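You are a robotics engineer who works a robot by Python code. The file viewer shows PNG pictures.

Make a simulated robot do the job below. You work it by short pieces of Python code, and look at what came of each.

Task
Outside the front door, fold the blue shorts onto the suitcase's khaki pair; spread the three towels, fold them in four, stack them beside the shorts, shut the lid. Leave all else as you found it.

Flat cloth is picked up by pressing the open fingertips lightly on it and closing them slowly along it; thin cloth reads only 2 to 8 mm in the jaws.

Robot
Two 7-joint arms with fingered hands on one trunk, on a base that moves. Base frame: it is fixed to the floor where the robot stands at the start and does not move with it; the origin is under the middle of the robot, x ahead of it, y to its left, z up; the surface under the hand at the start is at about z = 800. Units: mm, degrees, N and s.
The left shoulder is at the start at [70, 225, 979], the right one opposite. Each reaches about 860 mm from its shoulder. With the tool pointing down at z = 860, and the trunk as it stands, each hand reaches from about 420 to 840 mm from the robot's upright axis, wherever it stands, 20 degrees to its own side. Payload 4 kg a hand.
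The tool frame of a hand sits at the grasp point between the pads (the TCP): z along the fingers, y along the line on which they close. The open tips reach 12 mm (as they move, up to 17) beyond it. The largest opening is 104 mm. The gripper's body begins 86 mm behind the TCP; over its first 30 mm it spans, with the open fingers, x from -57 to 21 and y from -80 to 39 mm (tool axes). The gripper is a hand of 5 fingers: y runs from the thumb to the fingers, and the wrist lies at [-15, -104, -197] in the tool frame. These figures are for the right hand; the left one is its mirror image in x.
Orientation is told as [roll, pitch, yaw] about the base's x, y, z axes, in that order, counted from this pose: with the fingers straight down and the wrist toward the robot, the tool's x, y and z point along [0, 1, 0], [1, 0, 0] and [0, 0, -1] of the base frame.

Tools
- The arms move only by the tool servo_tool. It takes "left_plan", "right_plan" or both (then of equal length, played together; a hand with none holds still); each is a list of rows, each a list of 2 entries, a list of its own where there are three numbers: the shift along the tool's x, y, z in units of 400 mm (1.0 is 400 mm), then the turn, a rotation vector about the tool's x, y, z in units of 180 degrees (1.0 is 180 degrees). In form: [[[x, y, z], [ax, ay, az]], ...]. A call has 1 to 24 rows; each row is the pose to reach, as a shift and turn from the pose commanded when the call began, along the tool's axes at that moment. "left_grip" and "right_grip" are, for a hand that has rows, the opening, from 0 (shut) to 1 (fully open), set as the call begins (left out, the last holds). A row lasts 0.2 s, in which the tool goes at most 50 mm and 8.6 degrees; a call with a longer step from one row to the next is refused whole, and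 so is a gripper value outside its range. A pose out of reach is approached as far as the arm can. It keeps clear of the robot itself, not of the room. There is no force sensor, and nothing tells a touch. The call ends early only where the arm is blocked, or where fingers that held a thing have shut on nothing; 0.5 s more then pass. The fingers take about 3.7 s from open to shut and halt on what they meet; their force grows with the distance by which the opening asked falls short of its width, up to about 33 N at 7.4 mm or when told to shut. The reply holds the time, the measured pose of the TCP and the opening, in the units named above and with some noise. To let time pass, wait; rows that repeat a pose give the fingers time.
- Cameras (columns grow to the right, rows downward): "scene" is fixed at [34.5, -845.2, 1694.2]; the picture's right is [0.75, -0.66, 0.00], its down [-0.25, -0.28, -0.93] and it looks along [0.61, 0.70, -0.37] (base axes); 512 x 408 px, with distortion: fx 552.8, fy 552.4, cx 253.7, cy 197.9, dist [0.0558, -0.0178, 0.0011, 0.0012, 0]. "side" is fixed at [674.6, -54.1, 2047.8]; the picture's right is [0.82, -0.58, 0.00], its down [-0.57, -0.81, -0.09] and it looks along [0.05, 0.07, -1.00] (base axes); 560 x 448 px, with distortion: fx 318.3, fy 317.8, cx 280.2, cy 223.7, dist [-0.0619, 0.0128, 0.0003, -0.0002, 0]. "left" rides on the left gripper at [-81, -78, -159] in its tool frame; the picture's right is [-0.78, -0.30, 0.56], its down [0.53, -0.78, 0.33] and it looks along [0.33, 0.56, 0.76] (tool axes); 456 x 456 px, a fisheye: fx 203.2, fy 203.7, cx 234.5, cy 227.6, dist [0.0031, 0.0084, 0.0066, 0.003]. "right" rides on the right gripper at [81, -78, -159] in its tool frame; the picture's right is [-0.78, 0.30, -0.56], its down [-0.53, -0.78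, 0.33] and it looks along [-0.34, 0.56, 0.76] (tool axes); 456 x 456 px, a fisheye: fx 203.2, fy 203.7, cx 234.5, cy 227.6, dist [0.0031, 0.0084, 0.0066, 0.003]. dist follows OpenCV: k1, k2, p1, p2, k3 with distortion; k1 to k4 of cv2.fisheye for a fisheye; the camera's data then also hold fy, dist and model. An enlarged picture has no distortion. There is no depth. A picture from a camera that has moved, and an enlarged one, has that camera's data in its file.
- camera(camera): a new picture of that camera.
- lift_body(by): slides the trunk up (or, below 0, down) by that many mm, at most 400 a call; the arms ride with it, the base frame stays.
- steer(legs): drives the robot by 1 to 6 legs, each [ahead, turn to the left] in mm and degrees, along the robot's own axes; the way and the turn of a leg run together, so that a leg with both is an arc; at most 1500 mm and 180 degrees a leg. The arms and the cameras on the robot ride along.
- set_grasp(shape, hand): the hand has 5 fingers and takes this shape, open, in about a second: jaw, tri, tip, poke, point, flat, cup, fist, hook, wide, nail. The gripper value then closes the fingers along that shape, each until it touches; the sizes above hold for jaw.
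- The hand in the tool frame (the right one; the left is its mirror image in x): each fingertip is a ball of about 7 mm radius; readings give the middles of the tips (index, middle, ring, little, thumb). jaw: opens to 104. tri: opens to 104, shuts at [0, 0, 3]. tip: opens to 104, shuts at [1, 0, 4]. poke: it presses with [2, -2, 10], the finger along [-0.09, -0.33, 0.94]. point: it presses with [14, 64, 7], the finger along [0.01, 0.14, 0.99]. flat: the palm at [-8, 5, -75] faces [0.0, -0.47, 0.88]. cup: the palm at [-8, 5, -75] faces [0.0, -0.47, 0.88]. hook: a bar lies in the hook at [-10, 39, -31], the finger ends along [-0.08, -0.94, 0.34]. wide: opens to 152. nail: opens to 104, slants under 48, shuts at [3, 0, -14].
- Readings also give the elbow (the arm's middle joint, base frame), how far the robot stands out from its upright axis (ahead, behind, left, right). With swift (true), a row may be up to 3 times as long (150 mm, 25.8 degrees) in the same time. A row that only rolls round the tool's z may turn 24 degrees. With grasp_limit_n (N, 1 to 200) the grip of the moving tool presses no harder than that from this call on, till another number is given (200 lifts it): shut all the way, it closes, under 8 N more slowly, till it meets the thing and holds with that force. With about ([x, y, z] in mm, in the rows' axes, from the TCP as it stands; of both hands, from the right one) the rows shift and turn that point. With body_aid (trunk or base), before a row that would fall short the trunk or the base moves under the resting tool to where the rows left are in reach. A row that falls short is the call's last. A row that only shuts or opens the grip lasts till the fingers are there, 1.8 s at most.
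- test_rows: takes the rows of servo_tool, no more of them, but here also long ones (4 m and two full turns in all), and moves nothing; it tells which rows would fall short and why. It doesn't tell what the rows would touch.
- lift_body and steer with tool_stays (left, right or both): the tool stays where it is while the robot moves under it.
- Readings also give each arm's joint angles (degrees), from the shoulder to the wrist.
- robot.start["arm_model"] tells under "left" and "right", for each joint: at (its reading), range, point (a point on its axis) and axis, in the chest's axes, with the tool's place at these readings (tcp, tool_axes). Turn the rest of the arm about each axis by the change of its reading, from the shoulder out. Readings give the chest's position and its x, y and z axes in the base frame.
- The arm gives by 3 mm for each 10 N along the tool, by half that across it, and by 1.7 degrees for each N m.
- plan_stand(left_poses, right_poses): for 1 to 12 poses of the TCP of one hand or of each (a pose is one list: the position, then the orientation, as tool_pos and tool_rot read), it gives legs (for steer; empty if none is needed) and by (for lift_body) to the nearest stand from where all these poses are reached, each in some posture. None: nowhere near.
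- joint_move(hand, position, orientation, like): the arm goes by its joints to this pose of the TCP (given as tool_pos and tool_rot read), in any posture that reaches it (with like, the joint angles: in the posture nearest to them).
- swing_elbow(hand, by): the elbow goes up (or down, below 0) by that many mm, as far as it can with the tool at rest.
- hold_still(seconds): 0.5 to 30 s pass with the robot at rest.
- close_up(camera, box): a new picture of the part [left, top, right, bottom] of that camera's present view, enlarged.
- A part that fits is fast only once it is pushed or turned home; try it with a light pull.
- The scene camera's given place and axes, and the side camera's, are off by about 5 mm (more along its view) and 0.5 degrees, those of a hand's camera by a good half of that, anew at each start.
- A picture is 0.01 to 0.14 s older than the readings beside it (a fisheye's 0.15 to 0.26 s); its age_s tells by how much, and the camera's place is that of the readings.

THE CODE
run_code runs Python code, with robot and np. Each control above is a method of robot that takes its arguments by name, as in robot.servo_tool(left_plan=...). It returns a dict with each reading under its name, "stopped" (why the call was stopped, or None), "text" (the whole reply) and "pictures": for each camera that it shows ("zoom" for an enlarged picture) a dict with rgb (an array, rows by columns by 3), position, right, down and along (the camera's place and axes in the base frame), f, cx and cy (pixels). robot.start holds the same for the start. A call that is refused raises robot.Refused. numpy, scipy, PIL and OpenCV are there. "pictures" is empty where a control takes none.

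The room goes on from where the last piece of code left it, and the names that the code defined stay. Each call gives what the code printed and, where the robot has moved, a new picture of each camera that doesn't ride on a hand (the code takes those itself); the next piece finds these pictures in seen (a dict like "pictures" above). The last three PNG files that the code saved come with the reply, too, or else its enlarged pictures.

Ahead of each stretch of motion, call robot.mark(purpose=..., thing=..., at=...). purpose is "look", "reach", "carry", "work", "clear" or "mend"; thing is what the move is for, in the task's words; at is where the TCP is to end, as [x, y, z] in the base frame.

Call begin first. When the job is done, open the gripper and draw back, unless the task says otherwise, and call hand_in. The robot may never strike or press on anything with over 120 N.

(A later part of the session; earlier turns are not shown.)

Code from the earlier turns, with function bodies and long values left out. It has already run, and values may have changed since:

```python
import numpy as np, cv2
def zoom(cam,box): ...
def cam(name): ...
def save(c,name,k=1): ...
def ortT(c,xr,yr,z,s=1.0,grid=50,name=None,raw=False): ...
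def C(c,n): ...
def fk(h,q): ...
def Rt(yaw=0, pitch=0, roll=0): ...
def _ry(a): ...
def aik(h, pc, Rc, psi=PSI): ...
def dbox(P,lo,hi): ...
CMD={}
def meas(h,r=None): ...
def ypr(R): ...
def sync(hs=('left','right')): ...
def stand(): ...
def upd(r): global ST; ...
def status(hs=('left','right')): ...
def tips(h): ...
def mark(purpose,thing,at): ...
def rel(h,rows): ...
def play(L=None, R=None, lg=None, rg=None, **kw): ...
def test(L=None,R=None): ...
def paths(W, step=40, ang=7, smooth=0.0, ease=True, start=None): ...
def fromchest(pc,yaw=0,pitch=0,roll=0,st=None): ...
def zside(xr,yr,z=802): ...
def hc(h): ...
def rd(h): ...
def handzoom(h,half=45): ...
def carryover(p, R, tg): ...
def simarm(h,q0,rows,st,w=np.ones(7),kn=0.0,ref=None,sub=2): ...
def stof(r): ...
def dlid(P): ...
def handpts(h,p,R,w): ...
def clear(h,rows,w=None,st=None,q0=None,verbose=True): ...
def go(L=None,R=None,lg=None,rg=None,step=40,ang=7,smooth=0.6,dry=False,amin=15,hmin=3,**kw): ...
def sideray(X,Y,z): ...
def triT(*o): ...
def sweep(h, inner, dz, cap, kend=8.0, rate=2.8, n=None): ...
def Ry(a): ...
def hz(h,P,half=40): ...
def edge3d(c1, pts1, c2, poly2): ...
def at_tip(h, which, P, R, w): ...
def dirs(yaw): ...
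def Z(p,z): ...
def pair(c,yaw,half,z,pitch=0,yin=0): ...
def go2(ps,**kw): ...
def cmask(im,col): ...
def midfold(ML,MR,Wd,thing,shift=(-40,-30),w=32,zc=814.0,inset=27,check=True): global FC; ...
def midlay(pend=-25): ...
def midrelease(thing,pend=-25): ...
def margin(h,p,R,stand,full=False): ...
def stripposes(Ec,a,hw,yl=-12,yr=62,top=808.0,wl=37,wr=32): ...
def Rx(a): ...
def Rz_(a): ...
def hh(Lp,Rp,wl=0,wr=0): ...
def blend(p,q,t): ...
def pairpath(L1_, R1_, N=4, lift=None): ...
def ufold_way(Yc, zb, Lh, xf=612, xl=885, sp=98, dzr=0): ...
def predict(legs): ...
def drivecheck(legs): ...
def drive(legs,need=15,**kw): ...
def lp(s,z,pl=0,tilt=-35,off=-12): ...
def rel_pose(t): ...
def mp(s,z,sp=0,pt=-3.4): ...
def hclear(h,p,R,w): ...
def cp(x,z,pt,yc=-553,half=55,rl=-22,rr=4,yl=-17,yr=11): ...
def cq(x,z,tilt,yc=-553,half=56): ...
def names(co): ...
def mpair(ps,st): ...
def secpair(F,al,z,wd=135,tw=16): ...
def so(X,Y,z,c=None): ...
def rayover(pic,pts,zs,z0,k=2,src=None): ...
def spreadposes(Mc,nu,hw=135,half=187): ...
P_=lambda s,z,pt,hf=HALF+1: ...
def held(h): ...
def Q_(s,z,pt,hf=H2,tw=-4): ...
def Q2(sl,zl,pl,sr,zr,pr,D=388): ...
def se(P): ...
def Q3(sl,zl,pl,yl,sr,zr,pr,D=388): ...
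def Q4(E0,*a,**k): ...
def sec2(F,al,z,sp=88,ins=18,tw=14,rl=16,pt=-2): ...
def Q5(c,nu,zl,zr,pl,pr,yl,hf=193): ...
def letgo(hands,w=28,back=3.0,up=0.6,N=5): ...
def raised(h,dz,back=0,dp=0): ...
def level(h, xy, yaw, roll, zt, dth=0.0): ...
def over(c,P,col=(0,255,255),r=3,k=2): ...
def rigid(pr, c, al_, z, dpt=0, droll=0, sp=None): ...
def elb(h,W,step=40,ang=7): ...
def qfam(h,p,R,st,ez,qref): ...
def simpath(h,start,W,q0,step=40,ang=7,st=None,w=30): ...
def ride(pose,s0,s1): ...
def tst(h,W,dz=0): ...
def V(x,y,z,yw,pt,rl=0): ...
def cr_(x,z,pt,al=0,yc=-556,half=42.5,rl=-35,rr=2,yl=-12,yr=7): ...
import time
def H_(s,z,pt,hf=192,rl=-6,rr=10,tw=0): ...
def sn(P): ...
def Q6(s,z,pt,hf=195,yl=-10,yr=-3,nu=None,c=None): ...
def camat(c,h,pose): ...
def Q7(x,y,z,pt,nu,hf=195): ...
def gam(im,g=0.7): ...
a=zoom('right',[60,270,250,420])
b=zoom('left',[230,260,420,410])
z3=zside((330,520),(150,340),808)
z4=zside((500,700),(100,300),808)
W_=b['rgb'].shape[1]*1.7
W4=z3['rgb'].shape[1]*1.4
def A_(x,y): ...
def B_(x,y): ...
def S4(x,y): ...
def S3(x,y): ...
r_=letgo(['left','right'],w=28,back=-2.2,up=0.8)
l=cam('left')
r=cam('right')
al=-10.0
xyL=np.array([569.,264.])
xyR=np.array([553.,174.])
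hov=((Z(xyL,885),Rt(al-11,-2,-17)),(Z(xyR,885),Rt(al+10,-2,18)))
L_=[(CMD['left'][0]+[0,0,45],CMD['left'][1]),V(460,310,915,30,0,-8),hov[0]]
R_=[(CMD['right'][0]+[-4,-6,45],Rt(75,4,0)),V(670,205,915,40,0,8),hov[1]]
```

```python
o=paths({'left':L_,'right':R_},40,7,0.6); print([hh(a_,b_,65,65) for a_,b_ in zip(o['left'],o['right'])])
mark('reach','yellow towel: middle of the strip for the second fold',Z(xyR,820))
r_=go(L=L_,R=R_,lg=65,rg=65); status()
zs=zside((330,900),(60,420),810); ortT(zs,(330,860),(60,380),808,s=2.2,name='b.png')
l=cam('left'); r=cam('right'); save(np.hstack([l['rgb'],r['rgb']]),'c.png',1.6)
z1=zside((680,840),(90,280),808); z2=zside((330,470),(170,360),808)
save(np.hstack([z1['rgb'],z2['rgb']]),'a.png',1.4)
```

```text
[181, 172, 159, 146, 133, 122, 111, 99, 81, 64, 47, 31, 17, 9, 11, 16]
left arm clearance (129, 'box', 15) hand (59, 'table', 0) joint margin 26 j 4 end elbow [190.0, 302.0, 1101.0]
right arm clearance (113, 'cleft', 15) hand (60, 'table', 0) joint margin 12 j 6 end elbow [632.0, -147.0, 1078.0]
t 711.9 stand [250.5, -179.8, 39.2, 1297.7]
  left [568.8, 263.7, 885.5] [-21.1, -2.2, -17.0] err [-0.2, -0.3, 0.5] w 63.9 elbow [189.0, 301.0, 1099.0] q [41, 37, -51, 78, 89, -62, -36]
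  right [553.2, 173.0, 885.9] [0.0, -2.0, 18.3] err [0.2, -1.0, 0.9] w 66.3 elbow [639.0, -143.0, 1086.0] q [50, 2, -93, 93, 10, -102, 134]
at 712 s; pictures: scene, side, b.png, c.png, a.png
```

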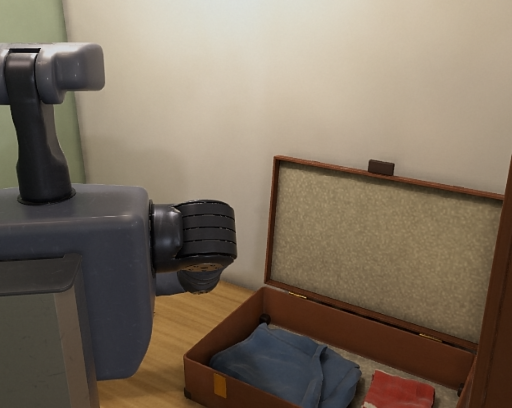

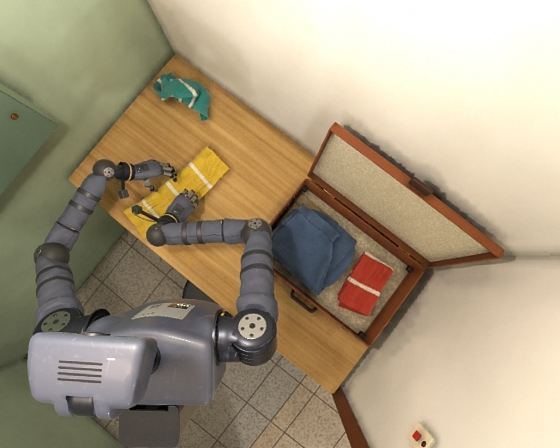

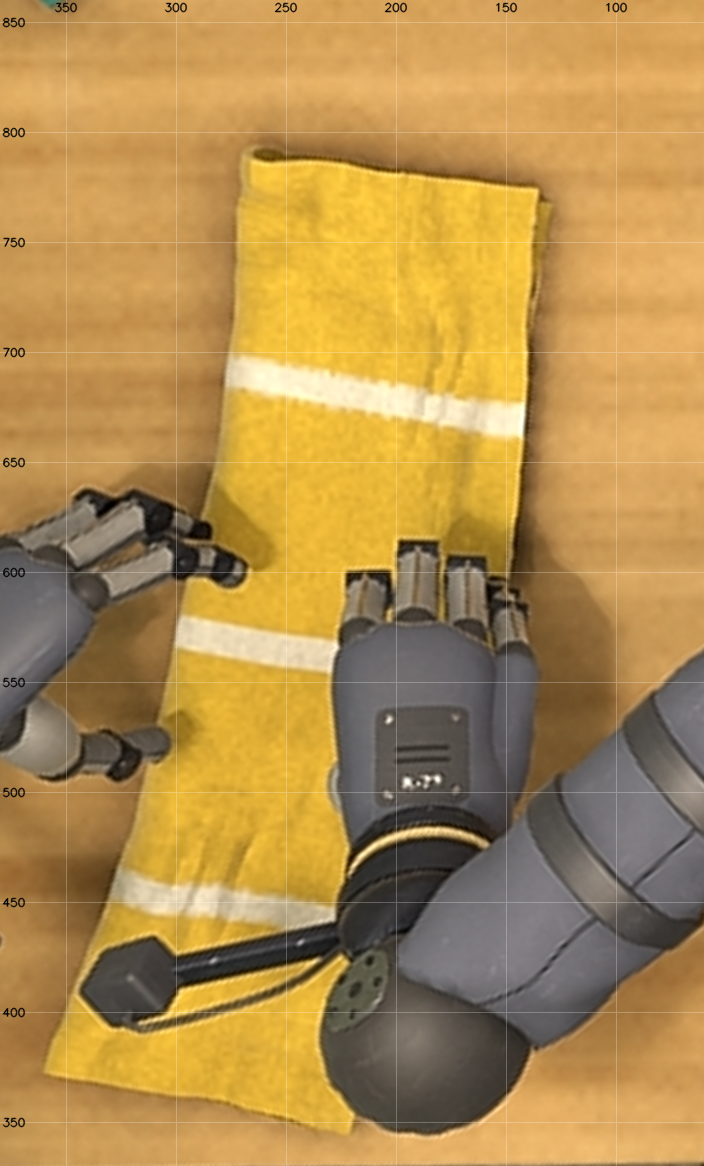

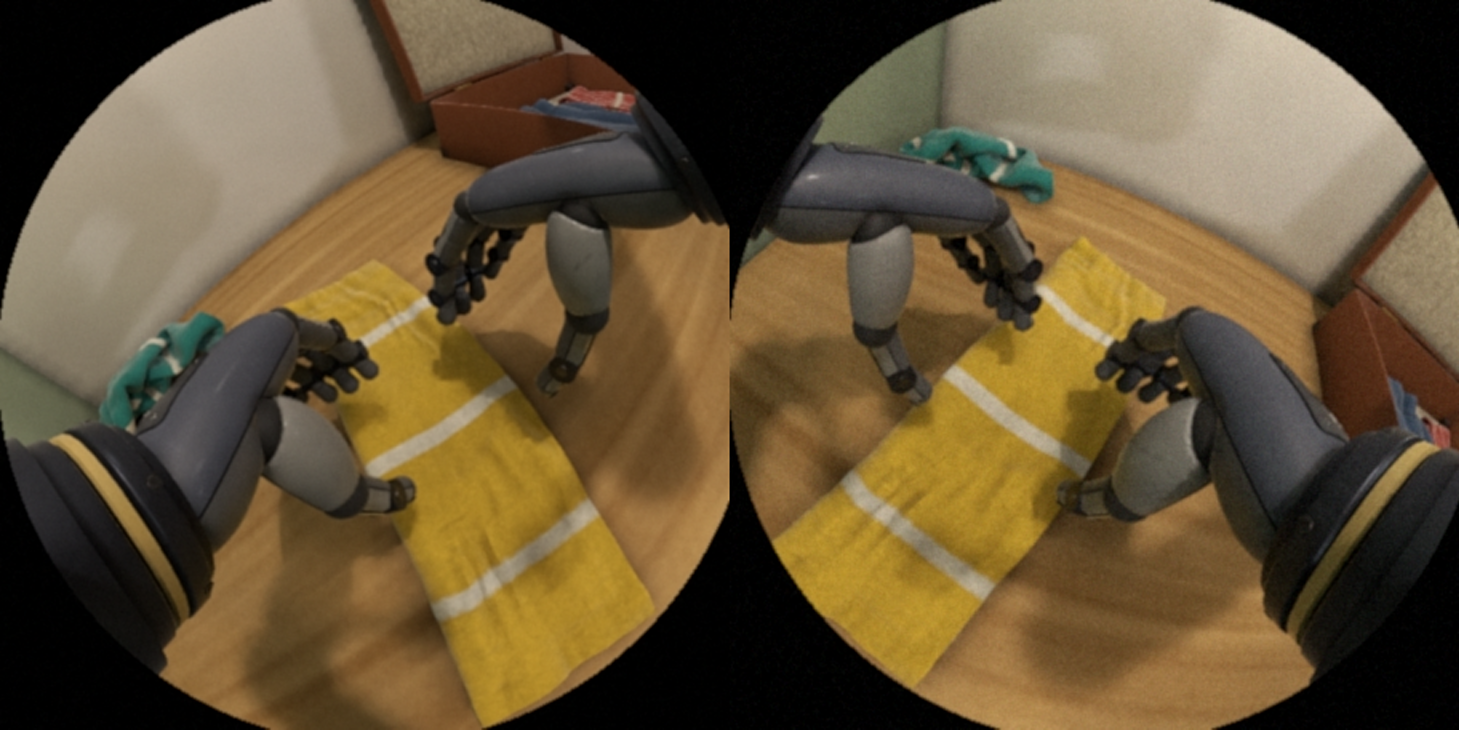

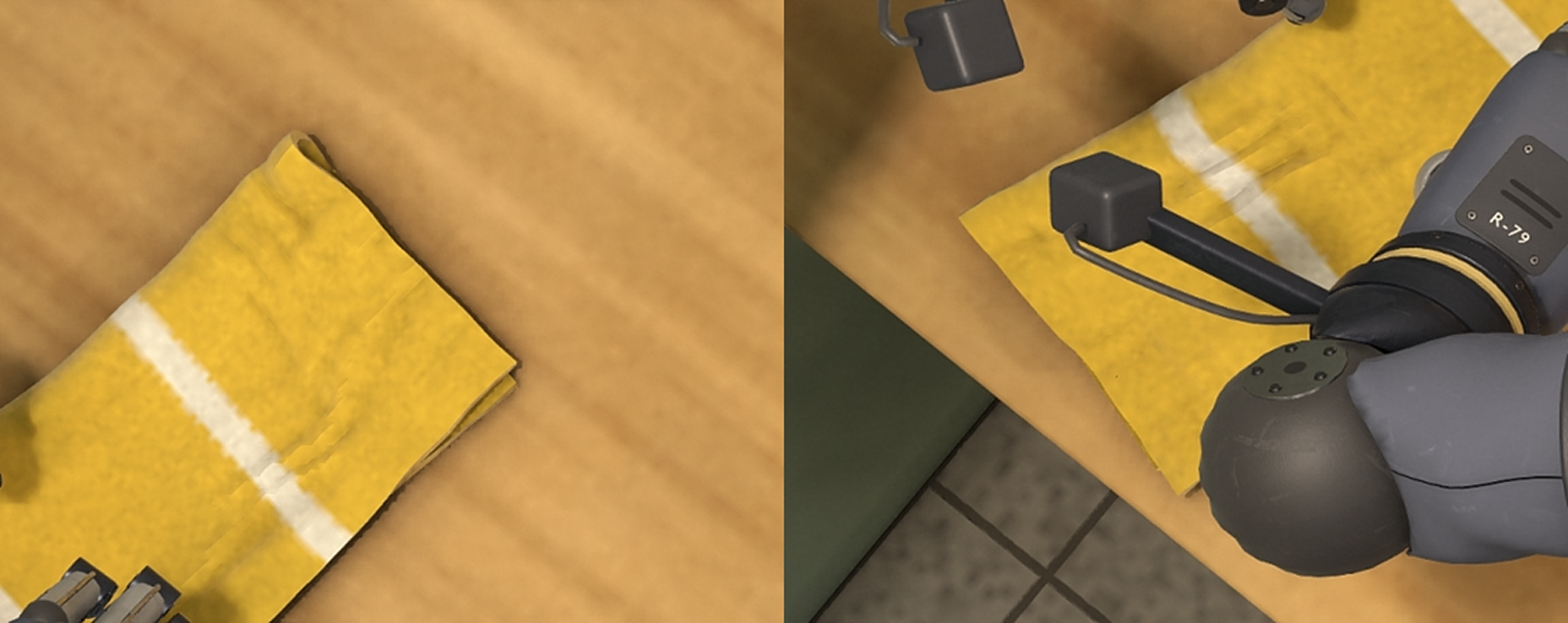

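```python
k=1.6
print('free',triT((l,(512/k,381/k)),(r,((1088-729.6)/k,468/k))),'fold',triT((l,(368/k,470/k)),(r,((951-729.6)/k,372/k))))
a=ortT(l,(480,660),(120,340),812,s=3,grid=20); b=ortT(r,(480,660),(120,340),812,s=3,grid=20); save(np.hstack([a,b]),'a.png')
```

```text
free (array([550.4, 158.4, 807.7]), array([1.7, 1.7])) fold (array([577. , 295. , 815.9]), array([3.6, 3.6]))
at 712 s; pictures: a.png
```

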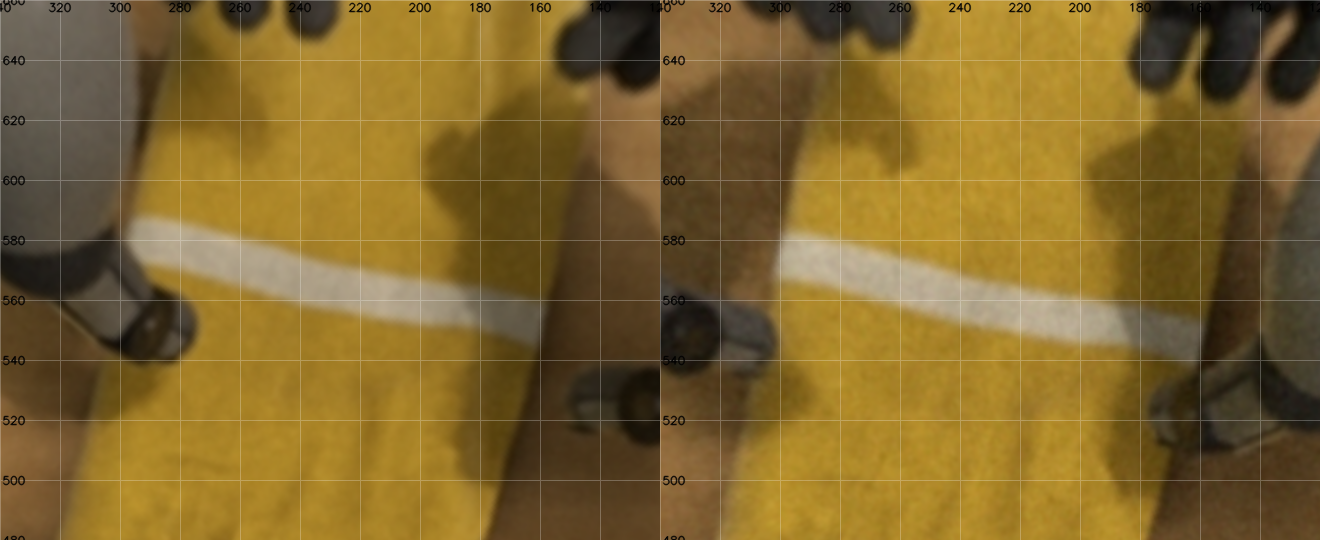

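```python
al=-10.5; xyL=np.array([570.,273.]); xyR=np.array([553.5,183.])
GL=level('left',xyL,al-11,-17,813.0); GR=level('right',xyR,al+9,18,812.8); print(hh(GL,GR,65,65),hh(GL,GR))
mark('reach','yellow towel: pinch at the middle stripe',GR[0])
r_=go(L=[(GL[0]+[0,0,22],GL[1]),GL],R=[(GR[0]+[0,0,22],GR[1]),GR],step=14,hmin=-20); status()
print(tips('left').round(1)); print(tips('right').round(1))
l=cam('left'); r=cam('right'); save(np.hstack([l['rgb'],r['rgb']]),'c.png',1.6)
```

```text
left pitch -2.5 tcp z 818.2 tips z [818.1 813.  811.2 819.3 813. ]
right pitch -3.4 tcp z 817.4 tips z [817.1 812.8 811.9 819.2 812.8]
16 16
left arm clearance (131, 'box', 0) hand (38, 'table', 5) joint margin 53 j 6 end elbow [209.0, 282.0, 1079.0]
right arm clearance (97, 'cleft', 5) hand (36, 'table', 5) joint margin 13 j 6 end elbow [609.0, -137.0, 1067.0]
t 713.6 stand [250.2, -180.7, 39.2, 1298.8]
  left [570.6, 272.4, 820.6] [-21.5, -3.1, -16.7] err [0.6, -0.6, 2.4] w 63.9 elbow [207.0, 281.0, 1078.0] q [38, 31, -50, 65, 91, -59, -49]
  right [553.9, 182.3, 819.1] [-1.2, -3.4, 18.3] err [0.4, -0.7, 1.7] w 66.0 elbow [608.0, -141.0, 1064.0] q [45, -2, -96, 80, 4, -94, 136]
[[605.1 251.3 820.9]
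 [611.1 266.5 815.8]
 [619.1 281.2 815.2]
 [625.8 297.8 822.3]
 [533.2 285.7 815.4]]
[[593.4 188.2 818.8]
 [594.4 172.1 814.4]
 [594.2 154.8 813.5]
 [594.7 137.4 820.6]
 [512.5 183.9 814.5]]
at 714 s; pictures: scene, side, c.png
```

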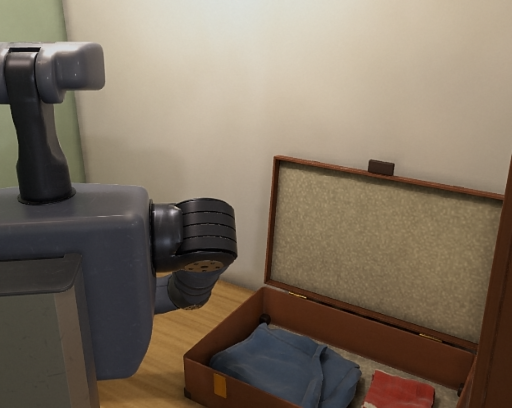

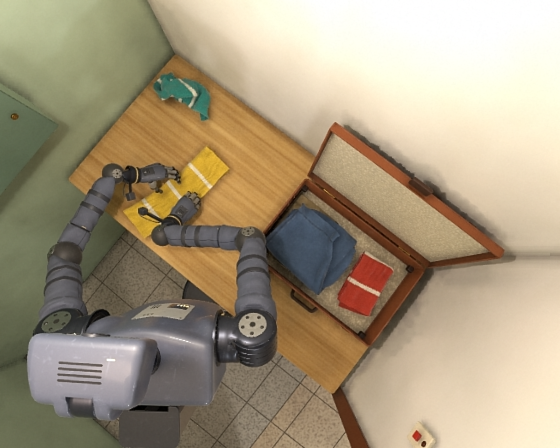

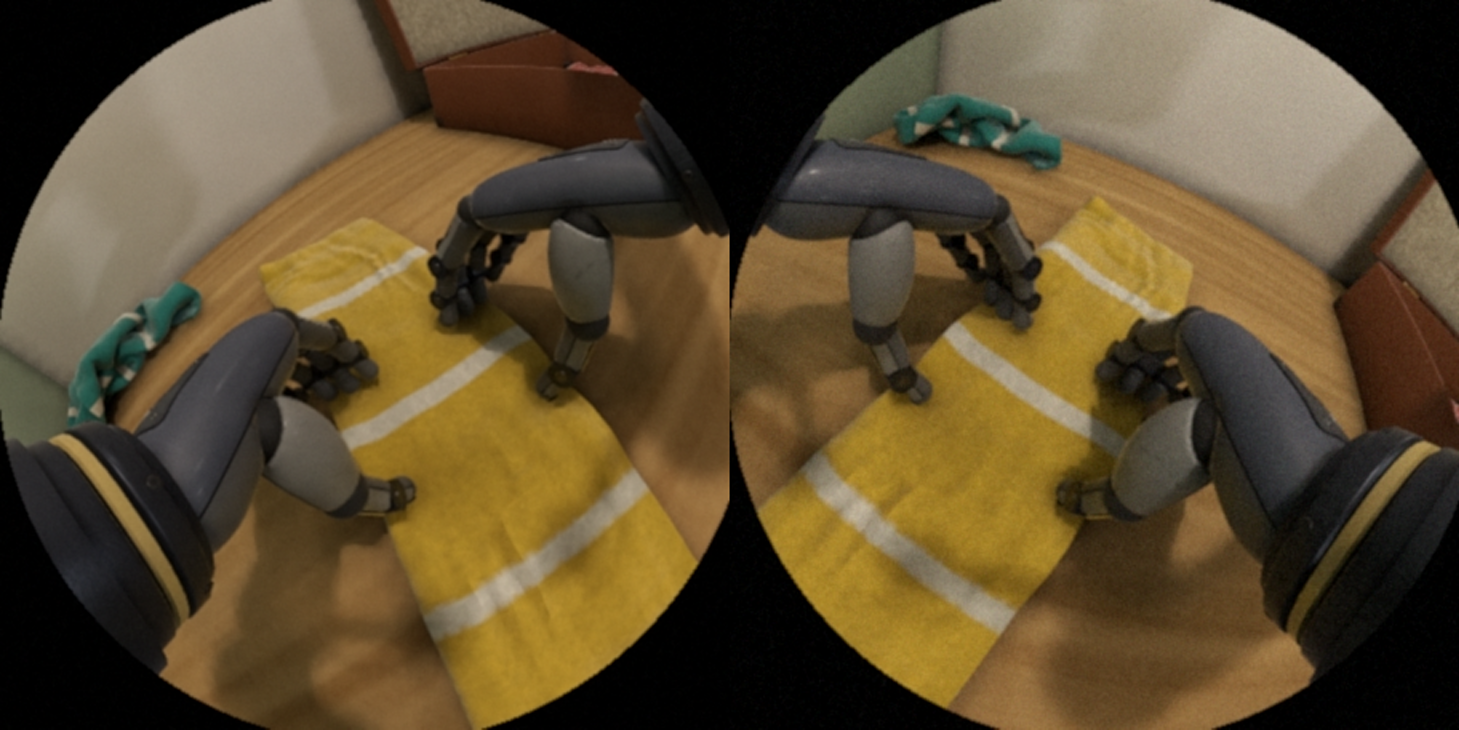

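```python
mark('work','yellow towel: pinch both layers',GR[0])
r_=play(L=[CMD['left']]*5,R=[CMD['right']]*5,lg=0,rg=0); time.sleep(1.5); rd('left') if False else None
status(); print(held('left'),held('right'))
l=cam('left'); r=cam('right'); save(np.hstack([l['rgb'],r['rgb']]),'c.png',1.6)
```

```text
t 717.9 stand [250.1, -180.6, 39.2, 1298.6]
  left [571.6, 272.1, 821.8] [-21.5, -3.1, -16.8] err [1.6, -0.9, 3.6] w 0.0 elbow [208.0, 280.0, 1078.0] q [38, 31, -50, 65, 91, -59, -49]
  right [553.4, 183.2, 820.2] [-1.2, -3.5, 18.5] err [-0.1, 0.2, 2.8] w 0.0 elbow [608.0, -141.0, 1064.0] q [45, -2, -96, 80, 4, -94, 136]
(18.2, -13.6) (18.9, -11.3)
at 718 s; pictures: scene, side, c.png
```

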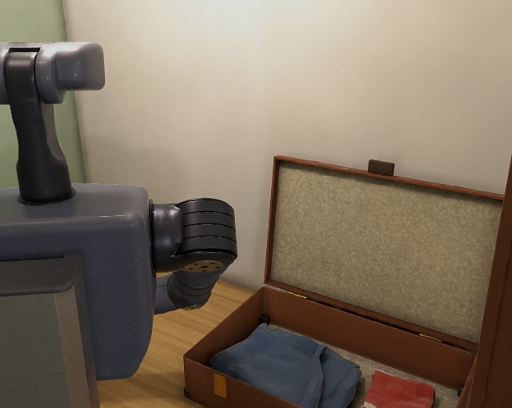

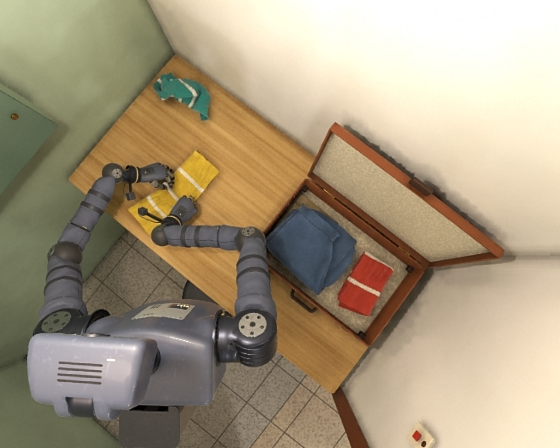

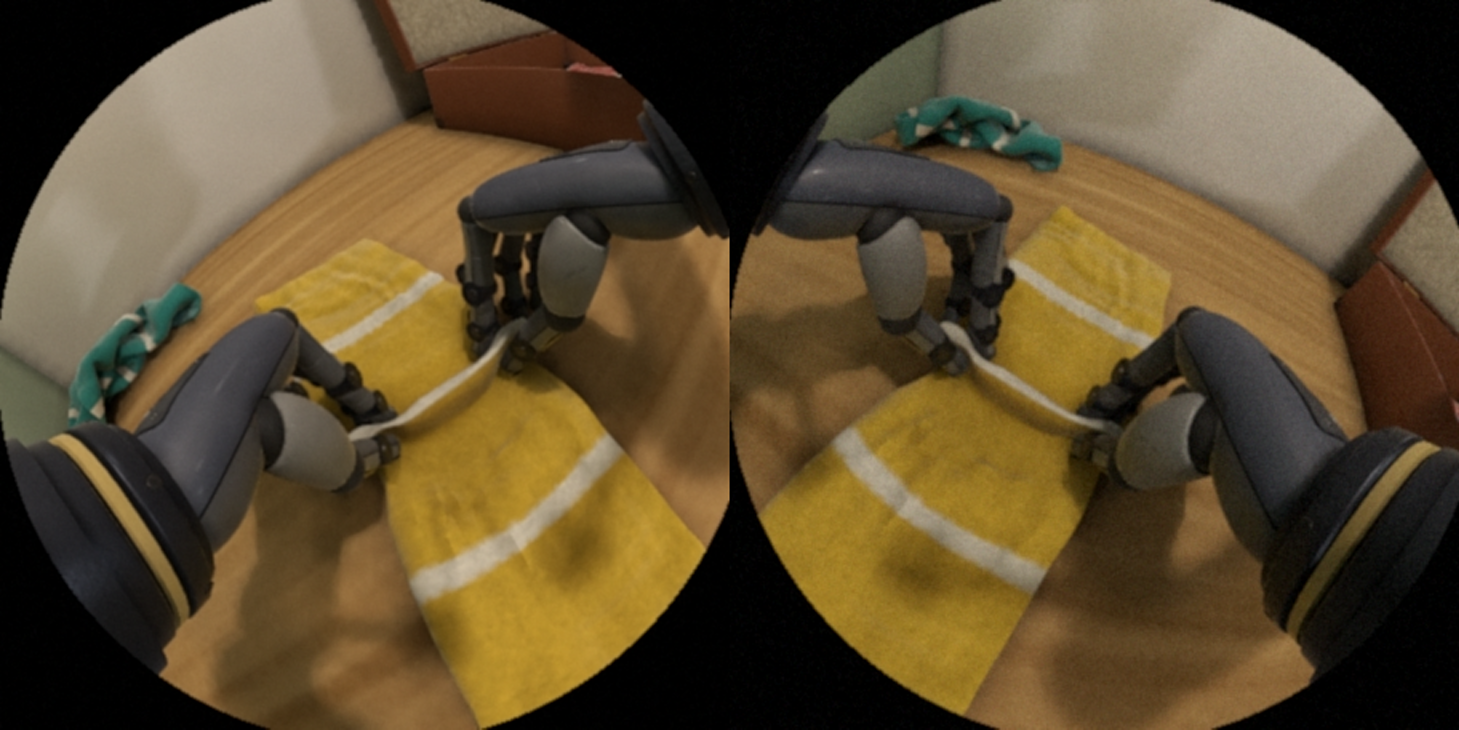

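```python
GP=(CMD['left'],CMD['right']); cG=(GP[0][0]+GP[1][0])/2; print(cG)
up=[rigid(GP,cG,al,850),rigid(GP,cG,al,920)]
mark('work','yellow towel: second fold, lift by the middle',up[-1][1][0])
r_=go2(up,step=18,hmin=-20); print(held('left'),held('right'))
l=cam('left'); r=cam('right'); save(np.hstack([l['rgb'],r['rgb']]),'c.png',1.6)
zs=zside((380,760),(100,380),850); save(zs,'b.png',1.8)
```

```text
[561.75       228.         817.82591391]
left arm clearance (106, 'box', 6) hand (47, 'table', 0) joint margin 49 j 6 end elbow [190.0, 309.0, 1112.0]
right arm clearance (97, 'cleft', 0) hand (46, 'table', 0) joint margin 7 j 6 end elbow [632.0, -130.0, 1094.0]
(18.9, -13.6) (18.9, -11.3)
at 720 s; pictures: scene, side, c.png, b.png
```

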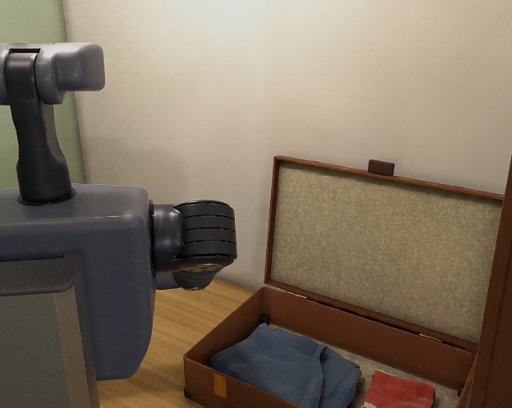

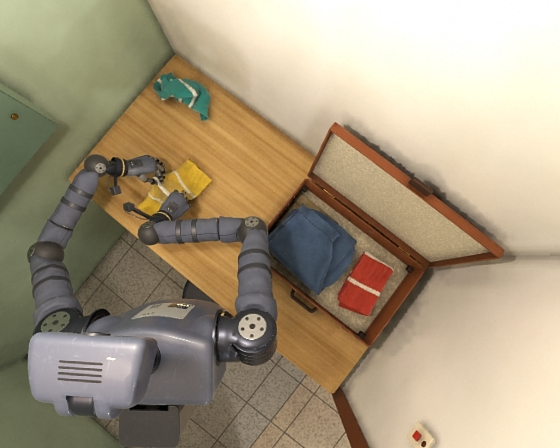

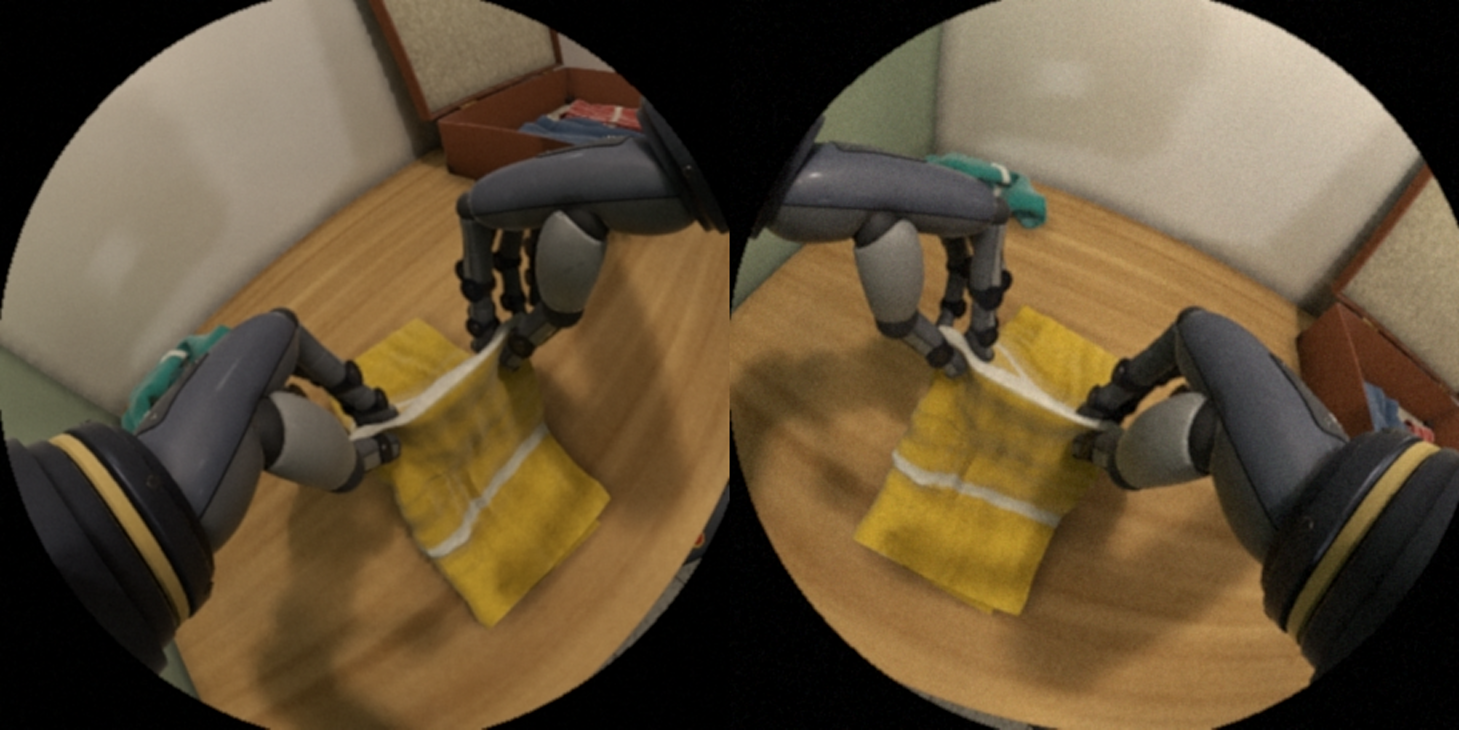

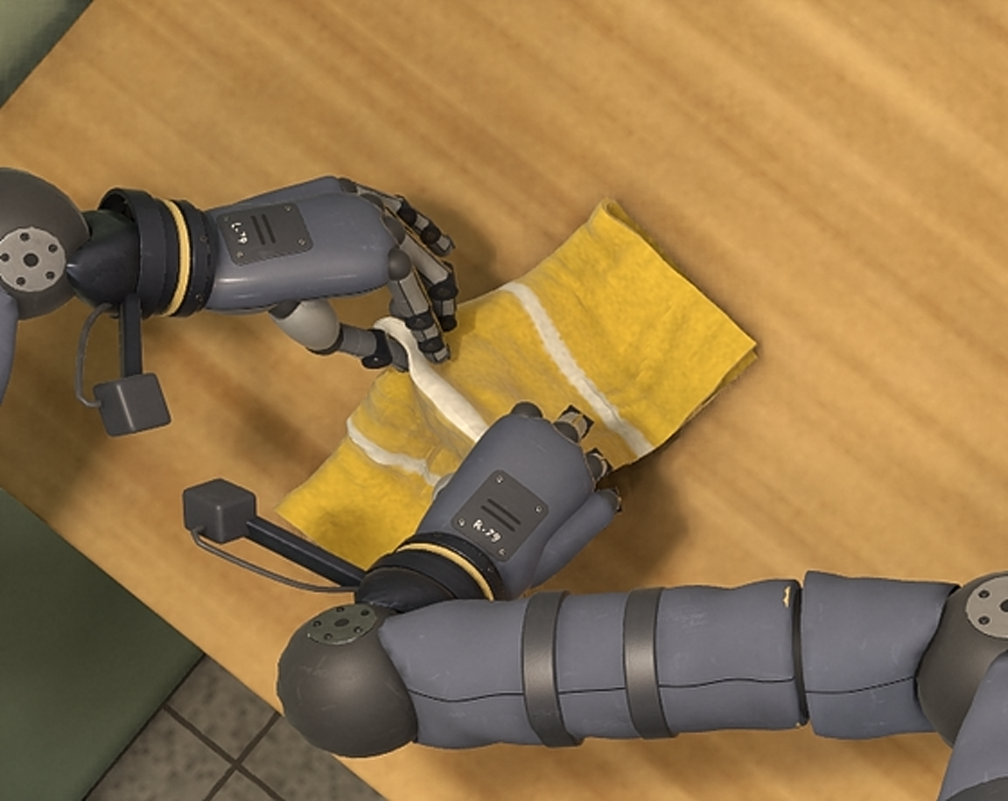

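```python
leg=[[-30,-65.3]]; K=predict(leg); S0=stand(); print(K)
car=tuple(ride(p,K,S0) for p in cr_(545,1138,-22,-6,half=45.5))
print([ (p.round(),np.round(ypr(R))) for p,R in car]); print([np.round(ypr(R)) for p,R in GP])
for mid in ([rigid(GP,cG+[5,-5,0],al+8,985,dpt=-6),rigid(GP,cG+[20,-20,0],al+28,1060,dpt=-14,droll=-6)],):
    W=mid+[car]; go2(W,step=24,ang=6,dry=True)
    o=paths({'left':[w[0] for w in W],'right':[w[1] for w in W]},24,6,0.6); print([hh(a_,b_) for a_,b_ in zip(o['left'],o['right'])]); print([round(np.linalg.norm(a_[0]-b_[0])) for a_,b_ in zip(o['left'],o['right'])])
```

```text
(np.float64(222.37926467583893), np.float64(-182.88922919220707), np.float64(-26.06436661658357), np.float64(1297.4000000000003))
[(array([ 685.,  -19., 1138.]), array([ 47., -22., -35.])), (array([ 764.,  -66., 1138.]), array([ 66., -22.,   2.]))]
[array([-22.,  -2., -17.]), array([-2., -3., 18.])]
left arm clearance (104, 'box', 1) hand (151, 'table', 0) joint margin 13 j 4 end elbow [338.0, 126.0, 1032.0]
right arm clearance (134, 'cleft', 0) hand (150, 'table', 0) joint margin 3 j 4 end elbow [685.0, -539.0, 1295.0]
ok 21 rows
[17, 19, 21, 22, 24, 26, 29, 29, 29, 28, 28, 28, 29, 29, 30, 31, 33, 34, 36, 38, 39]
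[91, 91, 91, 91, 90, 90, 91, 90, 89, 87, 86, 86, 85, 85, 85, 86, 87, 87, 89, 90, 91]
at 720 s; pictures: scene, side
```

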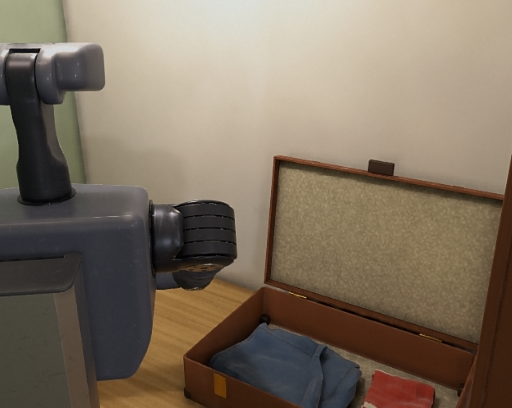

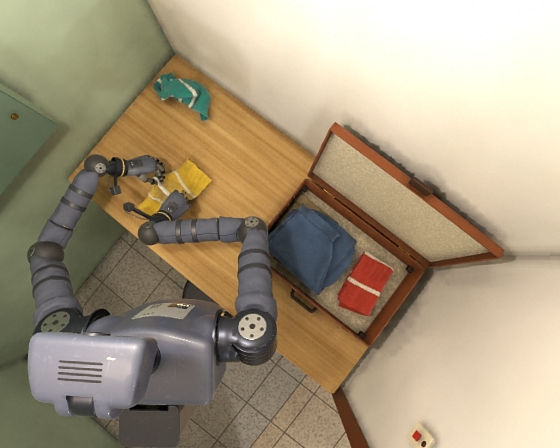

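```python
W=[rigid(GP,cG+[3,-3,0],al+2,985,dpt=-8),rigid(GP,cG+[12,-15,0],al+10,1048,dpt=-14,droll=-3),rigid(GP,[640,130],al+36,1100,dpt=-18,droll=-10),car]
if go2(W,step=26,ang=6,dry=True):
    mark('carry','yellow towel: to the suitcase',car[1][0])
    r_=go2(W,step=26,ang=6); time.sleep(1); status(); print(held('left'),held('right'))
    l=cam('left'); r=cam('right'); save(np.hstack([l['rgb'],r['rgb']]),'c.png',1.6)
    zz=C(zoom('scene',[140,200,270,350]),'scene'); save(zz,'a.png',1.8)
```

```text
left arm clearance (95, 'box', 2) hand (148, 'box', 3) joint margin 14 j 4 end elbow [339.0, 130.0, 1034.0]
right arm clearance (134, 'cleft', 0) hand (152, 'table', 0) joint margin 0 j 6 end elbow [685.0, -539.0, 1296.0]
ok 19 rows
left arm clearance (95, 'box', 2) hand (148, 'box', 3) joint margin 14 j 4 end elbow [339.0, 130.0, 1034.0]
right arm clearance (134, 'cleft', 0) hand (152, 'table', 0) joint margin 0 j 6 end elbow [685.0, -539.0, 1296.0]
t 724.3 stand [251.3, -179.7, 39.2, 1298.1]
  left [685.9, -19.9, 1138.8] [47.5, -22.2, -35.1] err [0.6, -0.7, 0.8] w 0.0 elbow [345.0, 143.0, 1043.0] q [38, -3, -66, 123, -17, -94, 81]
  right [765.0, -65.9, 1138.1] [66.5, -22.0, 2.2] err [1.5, -0.2, 0.1] w 0.0 elbow [685.0, -540.0, 1305.0] q [113, 86, -117, 135, 56, -32, 40]
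(18.9, -10.9) (17.5, -10.6)
at 726 s; pictures: scene, side, c.png, a.png
```

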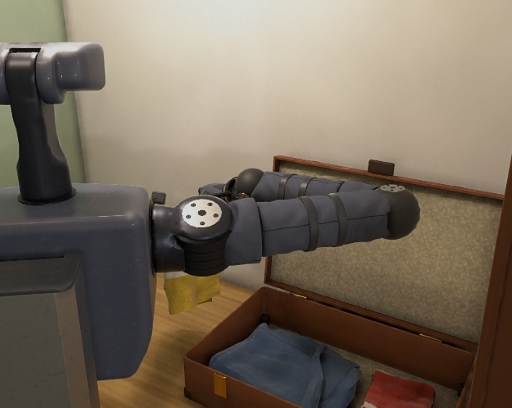

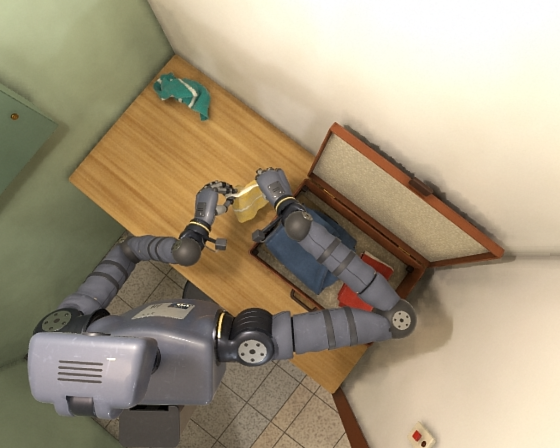

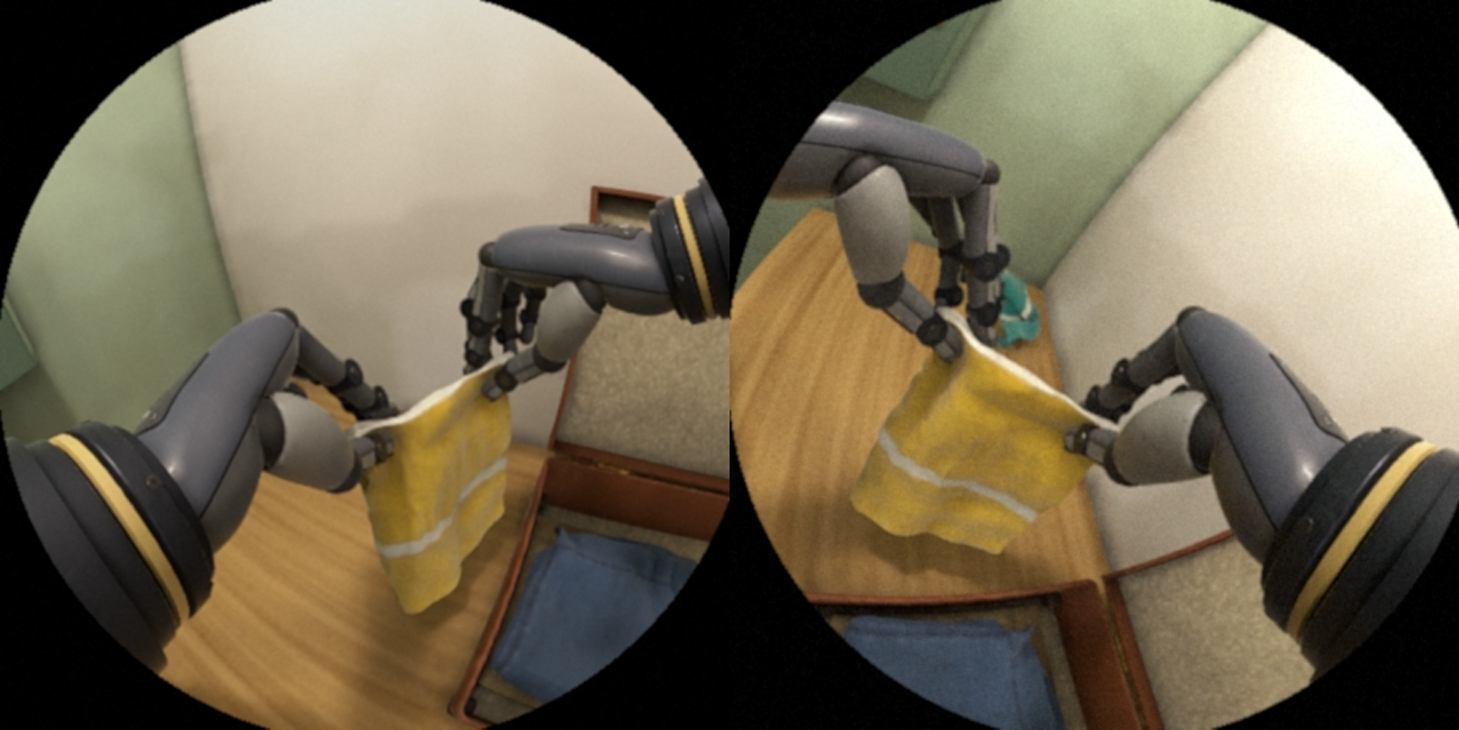

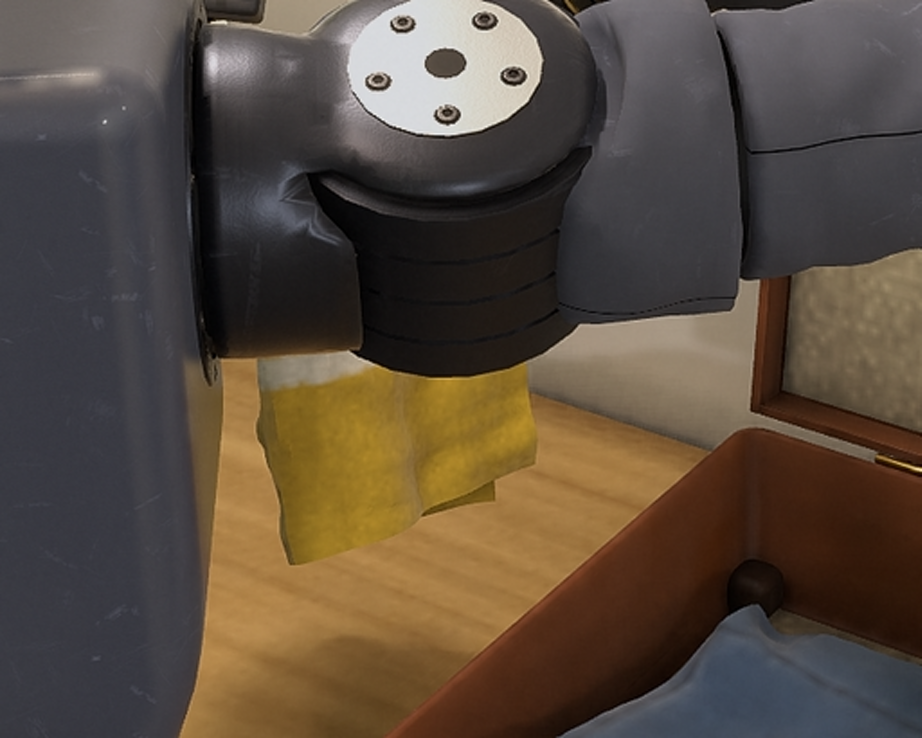

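```python
mark('carry','yellow towel: to the suitcase',CMD['right'][0])
upd(robot.swing_elbow(hand='right',by=-265)); sync(); status(); print(held('left'),held('right'))
drivecheck(leg)
```

```text
t 729.2 stand [251.2, -179.9, 39.2, 1299.3]
  left [685.8, -19.3, 1138.5] [47.4, -22.1, -35.1] err [0.0, 0.0, 0.0] w 0.0 elbow [344.0, 144.0, 1044.0] q [38, -2, -66, 123, -17, -94, 81]
  right [764.8, -66.3, 1137.3] [66.5, -21.9, 2.2] err [0.0, 0.0, 0.0] w 0.0 elbow [668.0, -515.0, 1164.0] q [9, 65, -1, 135, 61, -56, 20]
(18.9, -10.9) (17.5, -10.6)
drive ends [223.0, -183.0, -26.0, 1299.0] clearance {'left': (80, 0, np.float64(1.0)), 'right': (-28, 0, np.float64(0.7))}
at 729 s; pictures: scene, side
```

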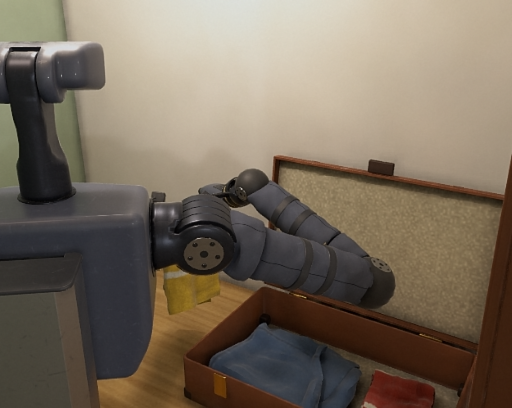

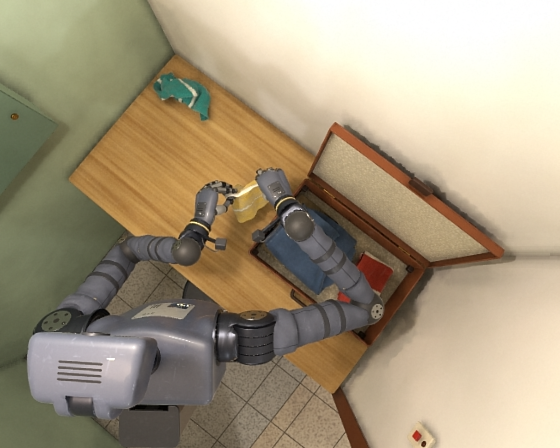

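```python
r_=upd(robot.swing_elbow(hand='right',by=-124)); print(r_['text'][:300]); sync(); status(); print(held('left'),held('right'))
drivecheck(leg)
```

```text
time: 731.1
left_tool_pos: [664.1, 171.1, 1138.2]
left_tool_rot: [-35.1, -22.1, 63.4]
left_gripper_width: 0.0
left_shape: jaw
left_fingertips: [[-7.3, 4.8, 5.1], [6.1, 8.0, 6.0], [27.4, -0.7, -1.3], [43.2, 35.7, -11.6], [2.9, -10.9, 2.2]]
left_joint angles: [37.7, -2.6, -65.4, 122.8, -16.5, -93.9, 8
t 731.1 stand [251.0, -179.3, 39.2, 1297.9]
  left [685.5, -18.6, 1138.2] [47.4, -22.1, -35.1] err [0.0, 0.0, 0.0] w 0.0 elbow [345.0, 144.0, 1043.0] q [38, -3, -65, 123, -16, -94, 81]
  right [764.4, -65.4, 1137.6] [66.6, -22.0, 2.2] err [0.0, 0.0, 0.0] w 0.0 elbow [631.0, -410.0, 1042.0] q [13, 35, 11, 135, 57, -83, 3]
(18.9, -10.9) (17.5, -10.6)
drive ends [223.0, -183.0, -26.0, 1298.0] clearance {'left': (79, 0, np.float64(1.0)), 'right': (50, 0, np.float64(1.0))}
at 731 s; pictures: scene, side
```

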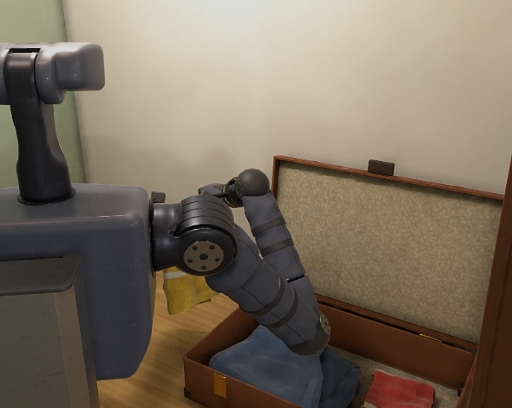

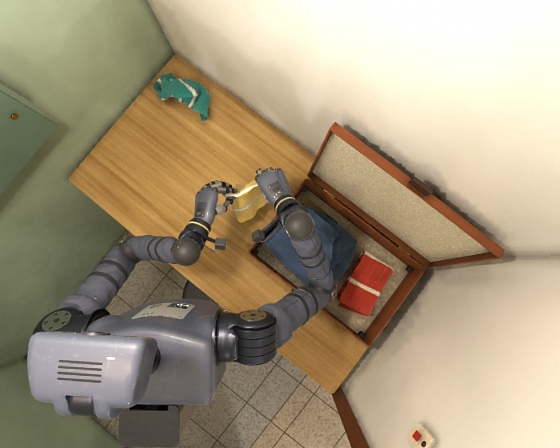

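```python
mark('carry','yellow towel: to the suitcase',np.array([545,-556,1138.]))
drive(leg); time.sleep(1.2); status(); print(held('left'),held('right'))
l=cam('left'); r=cam('right'); save(np.hstack([l['rgb'],r['rgb']]),'c.png',1.6)
zs=zside((450,950),(-720,-400),830); ortT(zs,(450,950),(-720,-400),828,s=2,name='b.png')
```

```text
drive ends [223.0, -183.0, -26.0, 1298.0] clearance {'left': (79, 0, np.float64(1.0)), 'right': (50, 0, np.float64(1.0))}
t 734.6 stand [221.9, -183.7, -25.1, 1297.9]
  left [554.9, -505.5, 1138.2] [-16.7, -22.2, -35.2] err [0.0, 0.0, 0.0] w 0.0 elbow [553.0, -127.0, 1043.0] q [38, -3, -66, 123, -17, -94, 81]
  right [546.8, -597.2, 1137.4] [1.9, -21.9, 2.1] err [0.0, 0.0, 0.0] w 0.0 elbow [178.0, -626.0, 1042.0] q [13, 36, 10, 135, 56, -83, 3]
(17.1, -11.8) (17.6, -10.5)
at 736 s; pictures: scene, side, c.png, b.png
```

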